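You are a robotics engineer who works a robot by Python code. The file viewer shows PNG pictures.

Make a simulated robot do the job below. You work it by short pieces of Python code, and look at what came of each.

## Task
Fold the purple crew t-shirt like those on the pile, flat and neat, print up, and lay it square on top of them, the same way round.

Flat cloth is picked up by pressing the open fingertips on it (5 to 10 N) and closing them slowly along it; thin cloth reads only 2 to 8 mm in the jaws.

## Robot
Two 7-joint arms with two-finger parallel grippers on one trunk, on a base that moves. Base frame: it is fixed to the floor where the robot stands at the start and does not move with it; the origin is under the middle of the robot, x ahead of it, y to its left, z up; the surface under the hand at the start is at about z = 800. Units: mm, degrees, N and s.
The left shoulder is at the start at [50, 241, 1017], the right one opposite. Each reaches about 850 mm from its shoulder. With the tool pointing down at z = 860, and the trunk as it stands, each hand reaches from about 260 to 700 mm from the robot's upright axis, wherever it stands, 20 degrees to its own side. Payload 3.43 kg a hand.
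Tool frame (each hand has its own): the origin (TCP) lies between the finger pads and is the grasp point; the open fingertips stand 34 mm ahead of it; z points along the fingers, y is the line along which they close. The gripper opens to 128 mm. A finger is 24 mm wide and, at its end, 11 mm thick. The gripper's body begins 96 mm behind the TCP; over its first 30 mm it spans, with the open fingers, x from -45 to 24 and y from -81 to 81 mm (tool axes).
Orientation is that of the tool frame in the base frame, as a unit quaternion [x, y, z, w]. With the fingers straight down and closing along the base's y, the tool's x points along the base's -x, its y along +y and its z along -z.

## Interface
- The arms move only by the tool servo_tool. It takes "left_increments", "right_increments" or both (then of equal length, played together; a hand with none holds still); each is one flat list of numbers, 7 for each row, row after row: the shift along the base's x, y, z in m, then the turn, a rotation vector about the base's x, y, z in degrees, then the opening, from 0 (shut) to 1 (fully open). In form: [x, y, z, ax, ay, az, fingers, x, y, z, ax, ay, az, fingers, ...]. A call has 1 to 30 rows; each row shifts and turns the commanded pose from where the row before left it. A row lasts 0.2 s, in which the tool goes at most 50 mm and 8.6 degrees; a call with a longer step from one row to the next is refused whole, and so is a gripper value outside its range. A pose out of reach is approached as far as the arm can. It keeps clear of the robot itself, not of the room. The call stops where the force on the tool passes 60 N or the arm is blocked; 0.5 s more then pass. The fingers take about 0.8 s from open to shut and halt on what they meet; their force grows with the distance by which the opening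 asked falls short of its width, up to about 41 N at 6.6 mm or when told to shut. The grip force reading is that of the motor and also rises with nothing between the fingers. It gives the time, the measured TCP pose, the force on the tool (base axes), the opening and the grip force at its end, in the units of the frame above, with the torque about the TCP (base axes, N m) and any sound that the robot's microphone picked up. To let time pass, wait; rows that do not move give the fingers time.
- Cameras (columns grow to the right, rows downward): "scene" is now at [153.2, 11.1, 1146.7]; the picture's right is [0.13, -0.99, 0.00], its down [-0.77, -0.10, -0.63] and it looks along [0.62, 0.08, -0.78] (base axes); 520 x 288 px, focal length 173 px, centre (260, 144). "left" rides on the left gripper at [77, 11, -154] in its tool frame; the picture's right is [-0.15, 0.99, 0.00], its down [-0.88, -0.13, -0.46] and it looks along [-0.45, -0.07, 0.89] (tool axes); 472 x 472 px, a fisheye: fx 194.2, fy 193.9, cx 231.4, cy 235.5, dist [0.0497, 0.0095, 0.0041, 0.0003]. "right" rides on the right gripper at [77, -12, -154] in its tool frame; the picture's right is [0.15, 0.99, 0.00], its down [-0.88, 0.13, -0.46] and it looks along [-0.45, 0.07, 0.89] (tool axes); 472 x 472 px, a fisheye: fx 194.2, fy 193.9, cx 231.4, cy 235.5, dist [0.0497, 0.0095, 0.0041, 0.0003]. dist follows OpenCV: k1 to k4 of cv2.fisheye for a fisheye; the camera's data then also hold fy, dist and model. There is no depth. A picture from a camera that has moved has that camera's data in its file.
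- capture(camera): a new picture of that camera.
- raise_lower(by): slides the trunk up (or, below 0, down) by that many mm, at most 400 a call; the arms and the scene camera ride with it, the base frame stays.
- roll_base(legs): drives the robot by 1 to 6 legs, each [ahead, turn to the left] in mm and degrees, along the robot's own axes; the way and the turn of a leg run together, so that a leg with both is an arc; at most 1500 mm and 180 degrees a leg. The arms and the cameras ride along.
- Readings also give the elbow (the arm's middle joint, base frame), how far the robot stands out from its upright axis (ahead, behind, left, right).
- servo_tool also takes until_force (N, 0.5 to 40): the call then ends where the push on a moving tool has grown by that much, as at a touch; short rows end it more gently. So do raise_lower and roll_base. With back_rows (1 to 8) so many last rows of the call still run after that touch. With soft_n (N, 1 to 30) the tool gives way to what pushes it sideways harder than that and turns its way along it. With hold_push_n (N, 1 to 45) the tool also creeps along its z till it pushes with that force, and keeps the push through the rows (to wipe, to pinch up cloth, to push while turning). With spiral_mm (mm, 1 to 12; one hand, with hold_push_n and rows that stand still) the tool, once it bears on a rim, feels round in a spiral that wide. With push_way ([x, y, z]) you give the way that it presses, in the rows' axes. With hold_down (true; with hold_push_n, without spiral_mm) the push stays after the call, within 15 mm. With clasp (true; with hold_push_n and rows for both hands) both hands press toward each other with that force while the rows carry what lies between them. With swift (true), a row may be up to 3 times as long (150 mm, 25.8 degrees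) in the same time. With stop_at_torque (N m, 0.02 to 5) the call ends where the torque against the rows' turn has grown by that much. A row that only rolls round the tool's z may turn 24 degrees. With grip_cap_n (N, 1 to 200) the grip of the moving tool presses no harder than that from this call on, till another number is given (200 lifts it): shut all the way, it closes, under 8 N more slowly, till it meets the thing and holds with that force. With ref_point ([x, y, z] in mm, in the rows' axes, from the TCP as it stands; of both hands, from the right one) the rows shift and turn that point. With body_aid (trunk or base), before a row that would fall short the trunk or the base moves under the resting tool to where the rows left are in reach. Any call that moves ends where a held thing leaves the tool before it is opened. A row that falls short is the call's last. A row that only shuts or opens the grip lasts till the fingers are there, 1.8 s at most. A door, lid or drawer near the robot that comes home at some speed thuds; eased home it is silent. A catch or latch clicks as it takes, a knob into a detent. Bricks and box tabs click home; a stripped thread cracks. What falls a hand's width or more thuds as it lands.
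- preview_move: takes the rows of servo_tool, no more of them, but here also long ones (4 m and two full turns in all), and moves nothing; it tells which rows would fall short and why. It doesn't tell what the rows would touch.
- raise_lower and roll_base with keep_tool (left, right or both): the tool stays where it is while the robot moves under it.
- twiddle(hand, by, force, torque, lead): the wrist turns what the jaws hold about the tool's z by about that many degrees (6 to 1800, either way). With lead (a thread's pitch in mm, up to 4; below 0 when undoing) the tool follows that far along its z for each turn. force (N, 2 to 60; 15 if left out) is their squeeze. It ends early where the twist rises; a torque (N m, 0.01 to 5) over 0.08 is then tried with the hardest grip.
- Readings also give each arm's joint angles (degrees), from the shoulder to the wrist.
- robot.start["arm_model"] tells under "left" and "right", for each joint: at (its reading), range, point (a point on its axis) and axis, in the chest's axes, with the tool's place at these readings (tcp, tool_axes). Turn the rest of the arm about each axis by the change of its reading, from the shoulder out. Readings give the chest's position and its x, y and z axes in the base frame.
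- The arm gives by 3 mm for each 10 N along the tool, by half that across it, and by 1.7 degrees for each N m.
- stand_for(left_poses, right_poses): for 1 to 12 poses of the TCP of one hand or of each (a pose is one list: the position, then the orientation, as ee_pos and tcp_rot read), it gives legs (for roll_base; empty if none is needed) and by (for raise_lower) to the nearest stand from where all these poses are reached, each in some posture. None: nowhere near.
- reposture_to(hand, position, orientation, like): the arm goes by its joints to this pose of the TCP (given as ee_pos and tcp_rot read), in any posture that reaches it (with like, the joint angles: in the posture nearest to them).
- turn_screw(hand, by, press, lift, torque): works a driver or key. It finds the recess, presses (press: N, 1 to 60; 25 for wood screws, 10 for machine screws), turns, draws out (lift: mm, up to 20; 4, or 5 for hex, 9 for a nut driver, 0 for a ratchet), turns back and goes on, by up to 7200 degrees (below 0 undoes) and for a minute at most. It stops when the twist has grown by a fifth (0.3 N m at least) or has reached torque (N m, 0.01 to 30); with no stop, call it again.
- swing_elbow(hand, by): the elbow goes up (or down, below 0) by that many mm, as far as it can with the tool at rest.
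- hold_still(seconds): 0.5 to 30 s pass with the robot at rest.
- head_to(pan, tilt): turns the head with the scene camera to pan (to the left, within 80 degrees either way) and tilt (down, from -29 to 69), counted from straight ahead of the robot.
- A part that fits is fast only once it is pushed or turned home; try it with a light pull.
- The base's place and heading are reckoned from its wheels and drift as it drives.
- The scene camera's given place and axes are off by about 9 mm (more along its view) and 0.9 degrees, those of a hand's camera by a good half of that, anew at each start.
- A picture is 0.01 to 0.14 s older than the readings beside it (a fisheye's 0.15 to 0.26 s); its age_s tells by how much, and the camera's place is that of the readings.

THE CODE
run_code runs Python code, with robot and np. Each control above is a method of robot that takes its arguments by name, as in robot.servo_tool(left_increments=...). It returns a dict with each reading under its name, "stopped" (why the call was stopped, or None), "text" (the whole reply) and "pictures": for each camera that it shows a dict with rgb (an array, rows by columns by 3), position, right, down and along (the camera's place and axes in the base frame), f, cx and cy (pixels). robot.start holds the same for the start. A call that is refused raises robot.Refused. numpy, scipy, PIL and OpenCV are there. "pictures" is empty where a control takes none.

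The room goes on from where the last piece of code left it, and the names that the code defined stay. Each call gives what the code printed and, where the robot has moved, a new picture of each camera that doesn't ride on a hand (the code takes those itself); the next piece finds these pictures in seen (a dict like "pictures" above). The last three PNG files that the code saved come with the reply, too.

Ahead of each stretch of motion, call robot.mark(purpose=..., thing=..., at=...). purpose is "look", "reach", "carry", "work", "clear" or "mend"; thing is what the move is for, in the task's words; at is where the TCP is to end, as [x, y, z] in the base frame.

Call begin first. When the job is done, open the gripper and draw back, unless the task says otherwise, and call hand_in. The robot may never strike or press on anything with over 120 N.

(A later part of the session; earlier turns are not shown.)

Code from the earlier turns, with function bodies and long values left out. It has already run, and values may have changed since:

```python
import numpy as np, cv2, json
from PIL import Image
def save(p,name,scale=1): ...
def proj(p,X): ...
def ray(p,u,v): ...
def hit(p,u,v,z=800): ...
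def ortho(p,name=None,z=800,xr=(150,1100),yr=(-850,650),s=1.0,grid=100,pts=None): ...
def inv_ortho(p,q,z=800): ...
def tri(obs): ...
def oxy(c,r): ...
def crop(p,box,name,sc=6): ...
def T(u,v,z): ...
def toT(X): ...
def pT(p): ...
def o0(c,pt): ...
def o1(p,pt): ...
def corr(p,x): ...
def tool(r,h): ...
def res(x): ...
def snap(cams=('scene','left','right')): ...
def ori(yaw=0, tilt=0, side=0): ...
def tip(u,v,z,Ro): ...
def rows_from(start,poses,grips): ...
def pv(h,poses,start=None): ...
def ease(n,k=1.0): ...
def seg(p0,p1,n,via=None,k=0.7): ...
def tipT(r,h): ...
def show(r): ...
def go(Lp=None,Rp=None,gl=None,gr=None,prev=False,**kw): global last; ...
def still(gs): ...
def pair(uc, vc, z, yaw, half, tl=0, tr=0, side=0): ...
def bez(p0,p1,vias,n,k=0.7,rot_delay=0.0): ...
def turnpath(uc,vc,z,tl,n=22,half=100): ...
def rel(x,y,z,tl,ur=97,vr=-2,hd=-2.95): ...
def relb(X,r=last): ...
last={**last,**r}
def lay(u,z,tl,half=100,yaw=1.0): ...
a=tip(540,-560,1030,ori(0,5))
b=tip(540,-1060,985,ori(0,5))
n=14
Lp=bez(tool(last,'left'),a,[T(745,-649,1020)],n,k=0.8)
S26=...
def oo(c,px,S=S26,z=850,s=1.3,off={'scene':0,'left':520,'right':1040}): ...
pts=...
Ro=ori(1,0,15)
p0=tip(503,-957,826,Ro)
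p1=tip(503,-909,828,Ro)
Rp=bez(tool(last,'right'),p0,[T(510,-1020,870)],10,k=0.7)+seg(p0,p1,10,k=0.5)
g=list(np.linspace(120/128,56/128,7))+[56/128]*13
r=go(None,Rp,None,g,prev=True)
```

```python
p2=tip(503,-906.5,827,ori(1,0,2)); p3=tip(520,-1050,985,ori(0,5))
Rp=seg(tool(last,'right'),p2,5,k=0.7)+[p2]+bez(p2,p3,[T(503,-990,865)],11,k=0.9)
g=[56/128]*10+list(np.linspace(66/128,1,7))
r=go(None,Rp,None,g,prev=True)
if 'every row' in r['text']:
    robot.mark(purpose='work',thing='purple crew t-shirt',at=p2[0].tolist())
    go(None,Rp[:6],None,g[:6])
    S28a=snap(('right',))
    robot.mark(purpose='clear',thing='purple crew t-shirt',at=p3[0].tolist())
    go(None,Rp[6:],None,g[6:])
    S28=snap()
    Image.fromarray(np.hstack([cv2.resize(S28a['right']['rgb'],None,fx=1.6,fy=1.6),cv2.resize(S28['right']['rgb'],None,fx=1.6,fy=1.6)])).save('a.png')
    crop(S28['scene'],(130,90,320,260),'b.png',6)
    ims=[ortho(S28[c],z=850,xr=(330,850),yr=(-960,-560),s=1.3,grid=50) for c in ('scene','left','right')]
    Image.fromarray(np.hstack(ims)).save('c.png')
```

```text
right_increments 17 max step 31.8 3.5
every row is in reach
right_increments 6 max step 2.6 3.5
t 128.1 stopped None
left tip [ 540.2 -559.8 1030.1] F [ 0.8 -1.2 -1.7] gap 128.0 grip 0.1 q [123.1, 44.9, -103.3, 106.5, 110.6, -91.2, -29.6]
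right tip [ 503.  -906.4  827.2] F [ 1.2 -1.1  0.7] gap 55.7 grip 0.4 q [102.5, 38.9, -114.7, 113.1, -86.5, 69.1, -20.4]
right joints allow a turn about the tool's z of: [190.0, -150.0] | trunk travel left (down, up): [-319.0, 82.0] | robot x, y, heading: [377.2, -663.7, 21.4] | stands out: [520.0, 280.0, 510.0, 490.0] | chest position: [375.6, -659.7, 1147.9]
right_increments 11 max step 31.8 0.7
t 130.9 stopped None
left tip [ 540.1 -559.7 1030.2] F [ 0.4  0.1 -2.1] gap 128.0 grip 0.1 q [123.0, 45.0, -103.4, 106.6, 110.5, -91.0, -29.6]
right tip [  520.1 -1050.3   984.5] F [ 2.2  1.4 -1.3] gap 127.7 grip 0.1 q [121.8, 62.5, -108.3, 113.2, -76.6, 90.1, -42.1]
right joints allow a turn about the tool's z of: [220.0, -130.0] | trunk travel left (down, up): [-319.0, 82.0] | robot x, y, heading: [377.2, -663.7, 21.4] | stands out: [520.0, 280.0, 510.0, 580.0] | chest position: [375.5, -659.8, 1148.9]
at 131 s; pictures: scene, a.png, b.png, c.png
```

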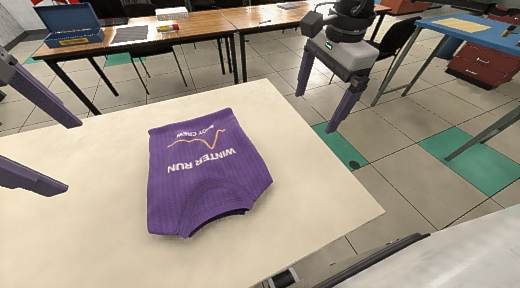

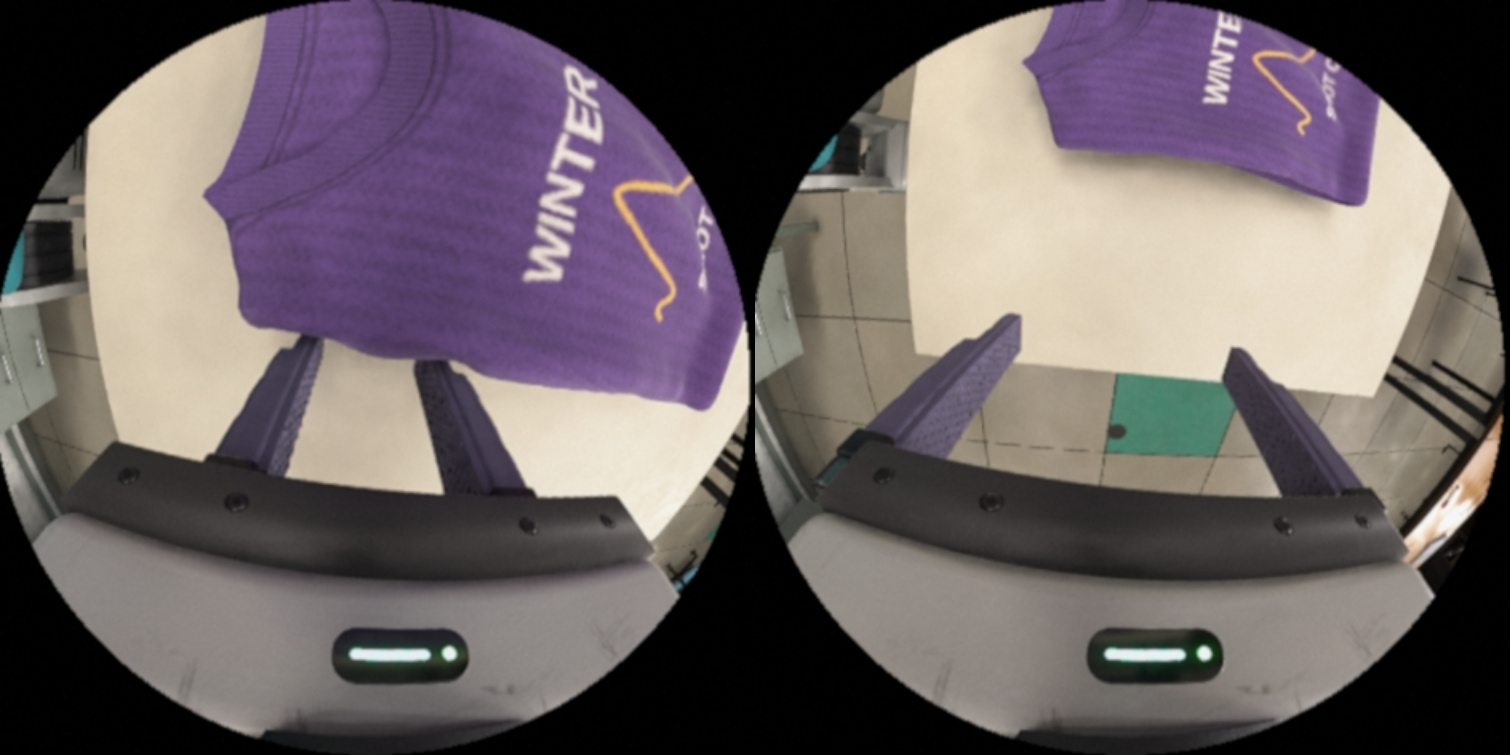

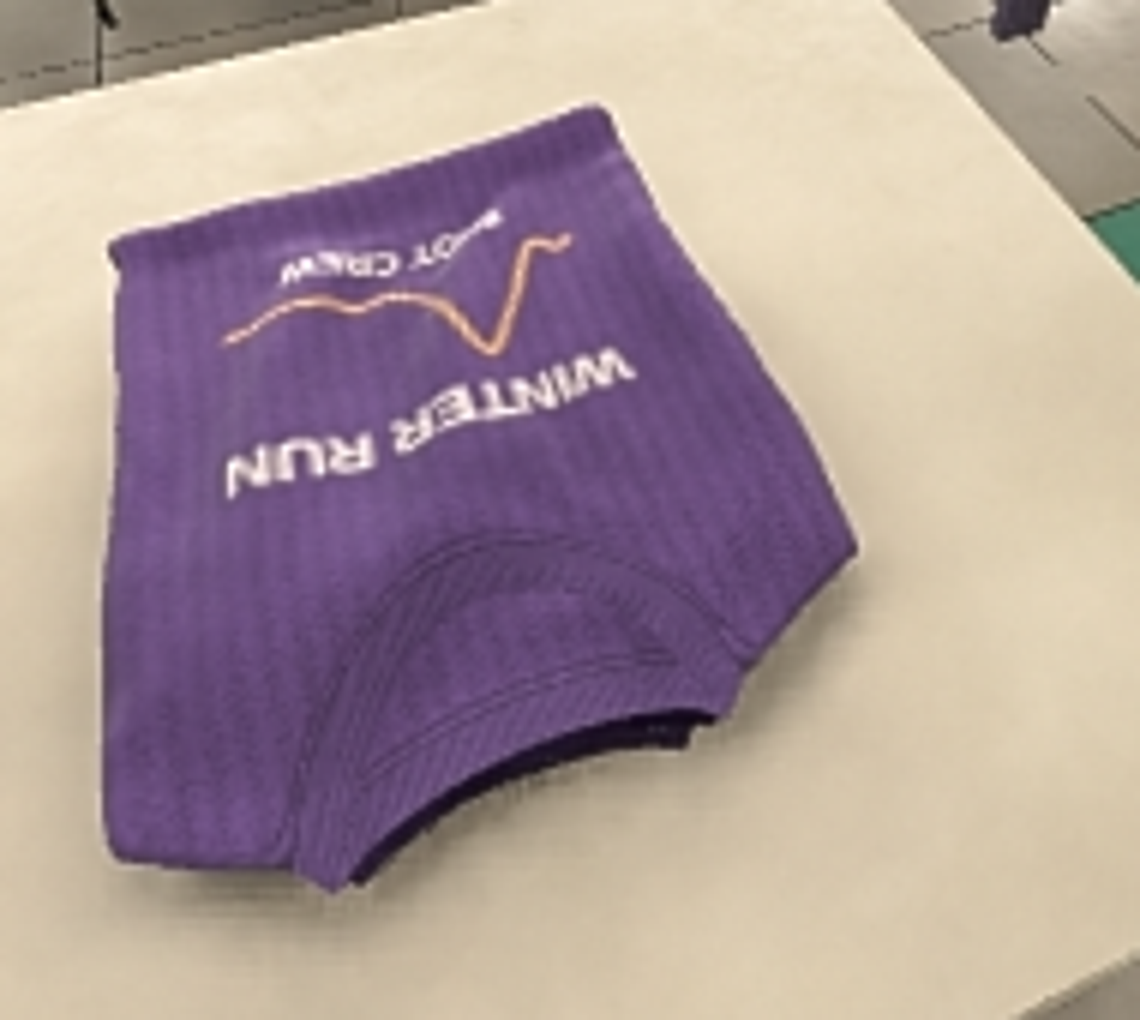

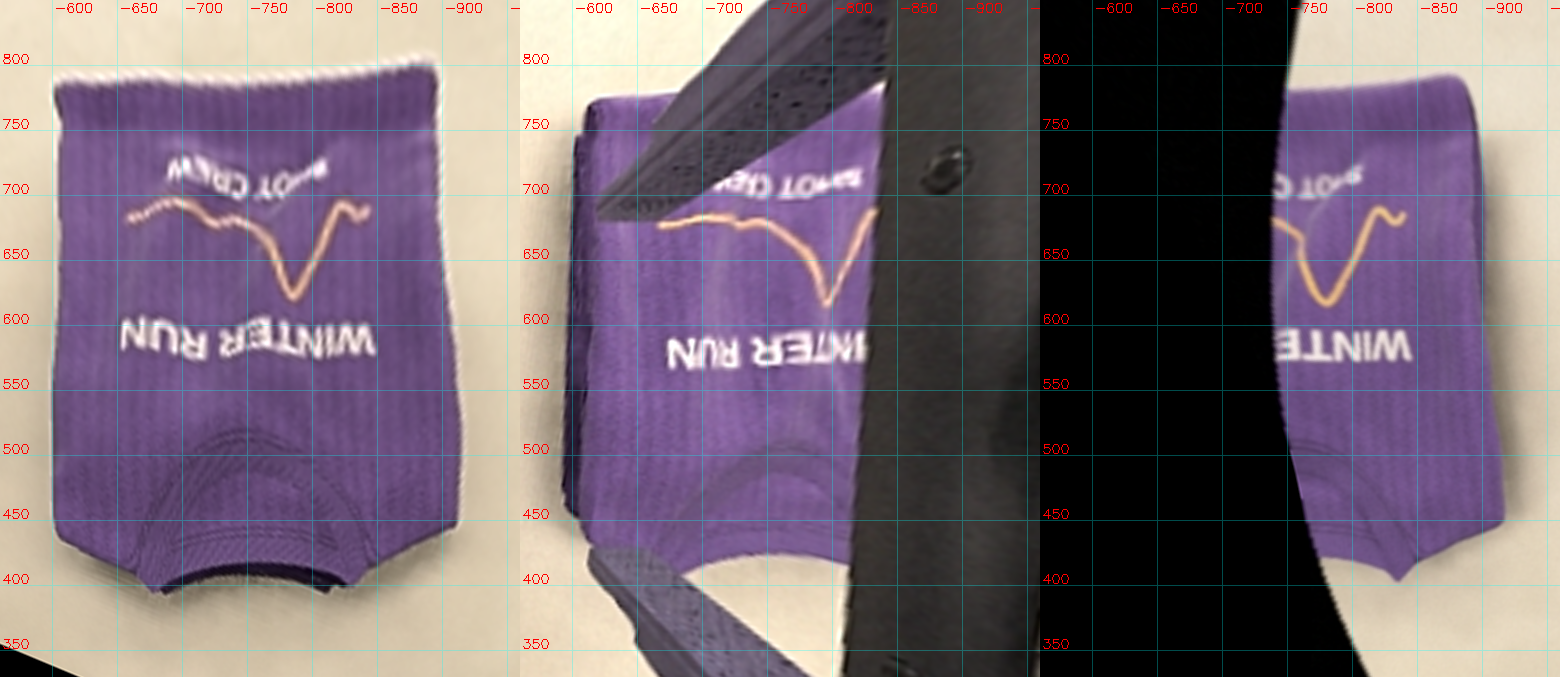

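```python
pts={'shoulderR':dict(scene=(459,527),right=(1504,522)),'collarR':dict(scene=(349,588),right=(1398,581)),
'farR':dict(scene=(433,62),right=(1462,78)),'farL':dict(scene=(54,86),left=(593,103)),
'peak':dict(scene=(293,297),left=(827,304),right=(1327,303)),'N':dict(scene=(121,349),left=(668,368))}
for k,d in pts.items():
    X,e=tri([oo(c,px,S=S28) for c,px in d.items()]); print(k,X.round(),e)
S29=snap(('scene',))
print('change since last picture',np.abs(S29['scene']['rgb'].astype(int)-S28['scene']['rgb']).mean().round(2))
save(S29['scene'],'a.png',3)
```

```text
shoulderR [ 448. -915.  843.] [np.float64(0.3), np.float64(0.3)]
collarR [ 401. -830.  840.] [np.float64(0.8), np.float64(0.8)]
farR [ 775. -889.  868.] [np.float64(2.0), np.float64(2.0)]
farL [ 760. -610.  869.] [np.float64(0.5), np.float64(0.5)]
peak [ 613. -787.  860.] [np.float64(1.2), np.float64(1.1), np.float64(0.6)]
N [ 564. -661.  873.] [np.float64(1.0), np.float64(1.0)]
change since last picture 0.73
at 131 s; pictures: a.png
```

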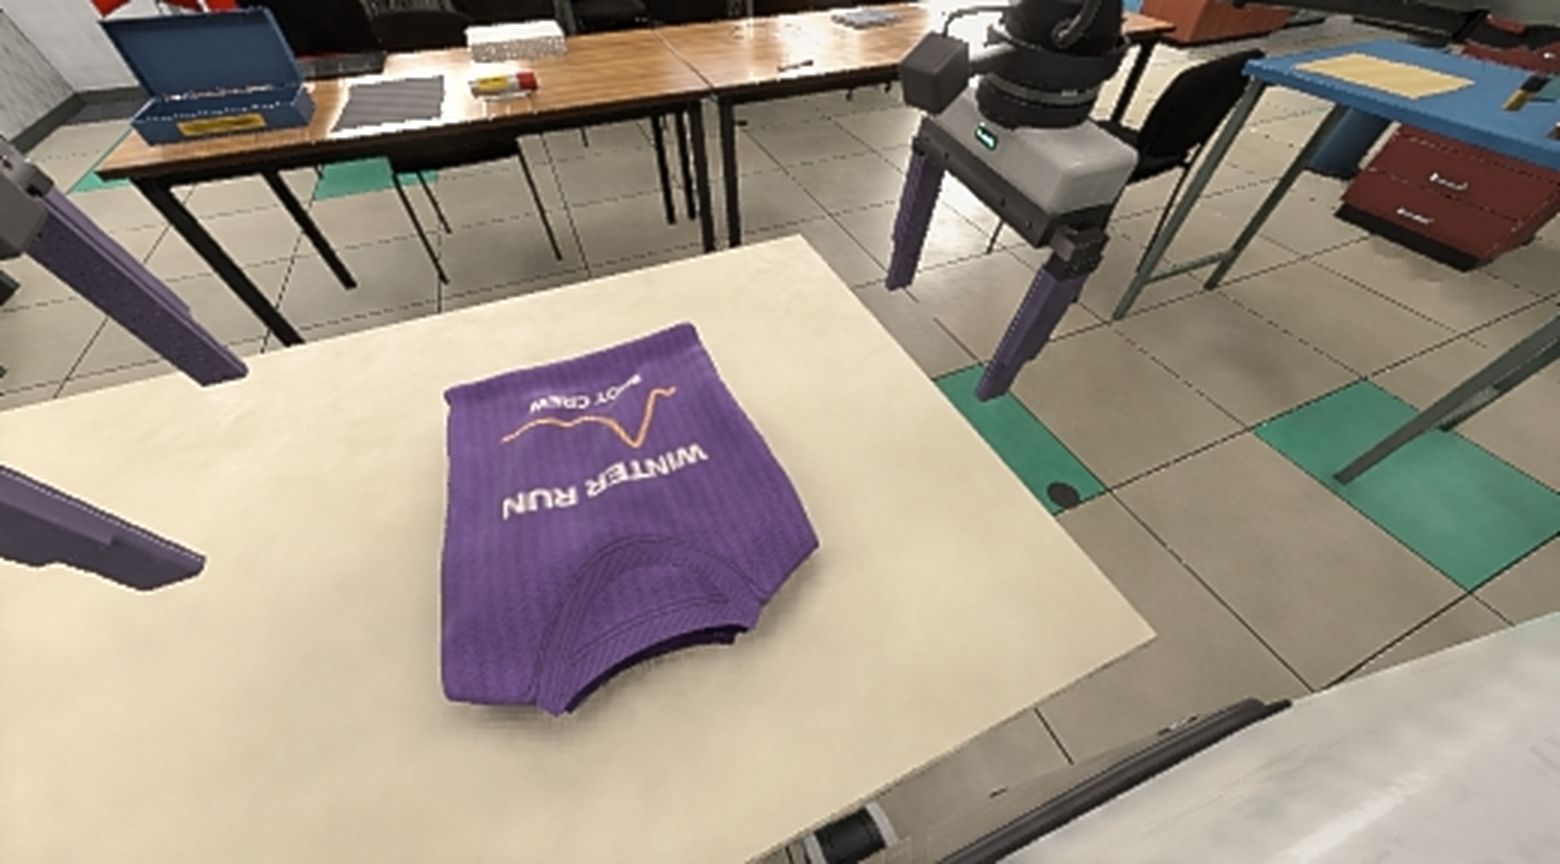

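Request:
hand_in()

```text
Handed in.
```

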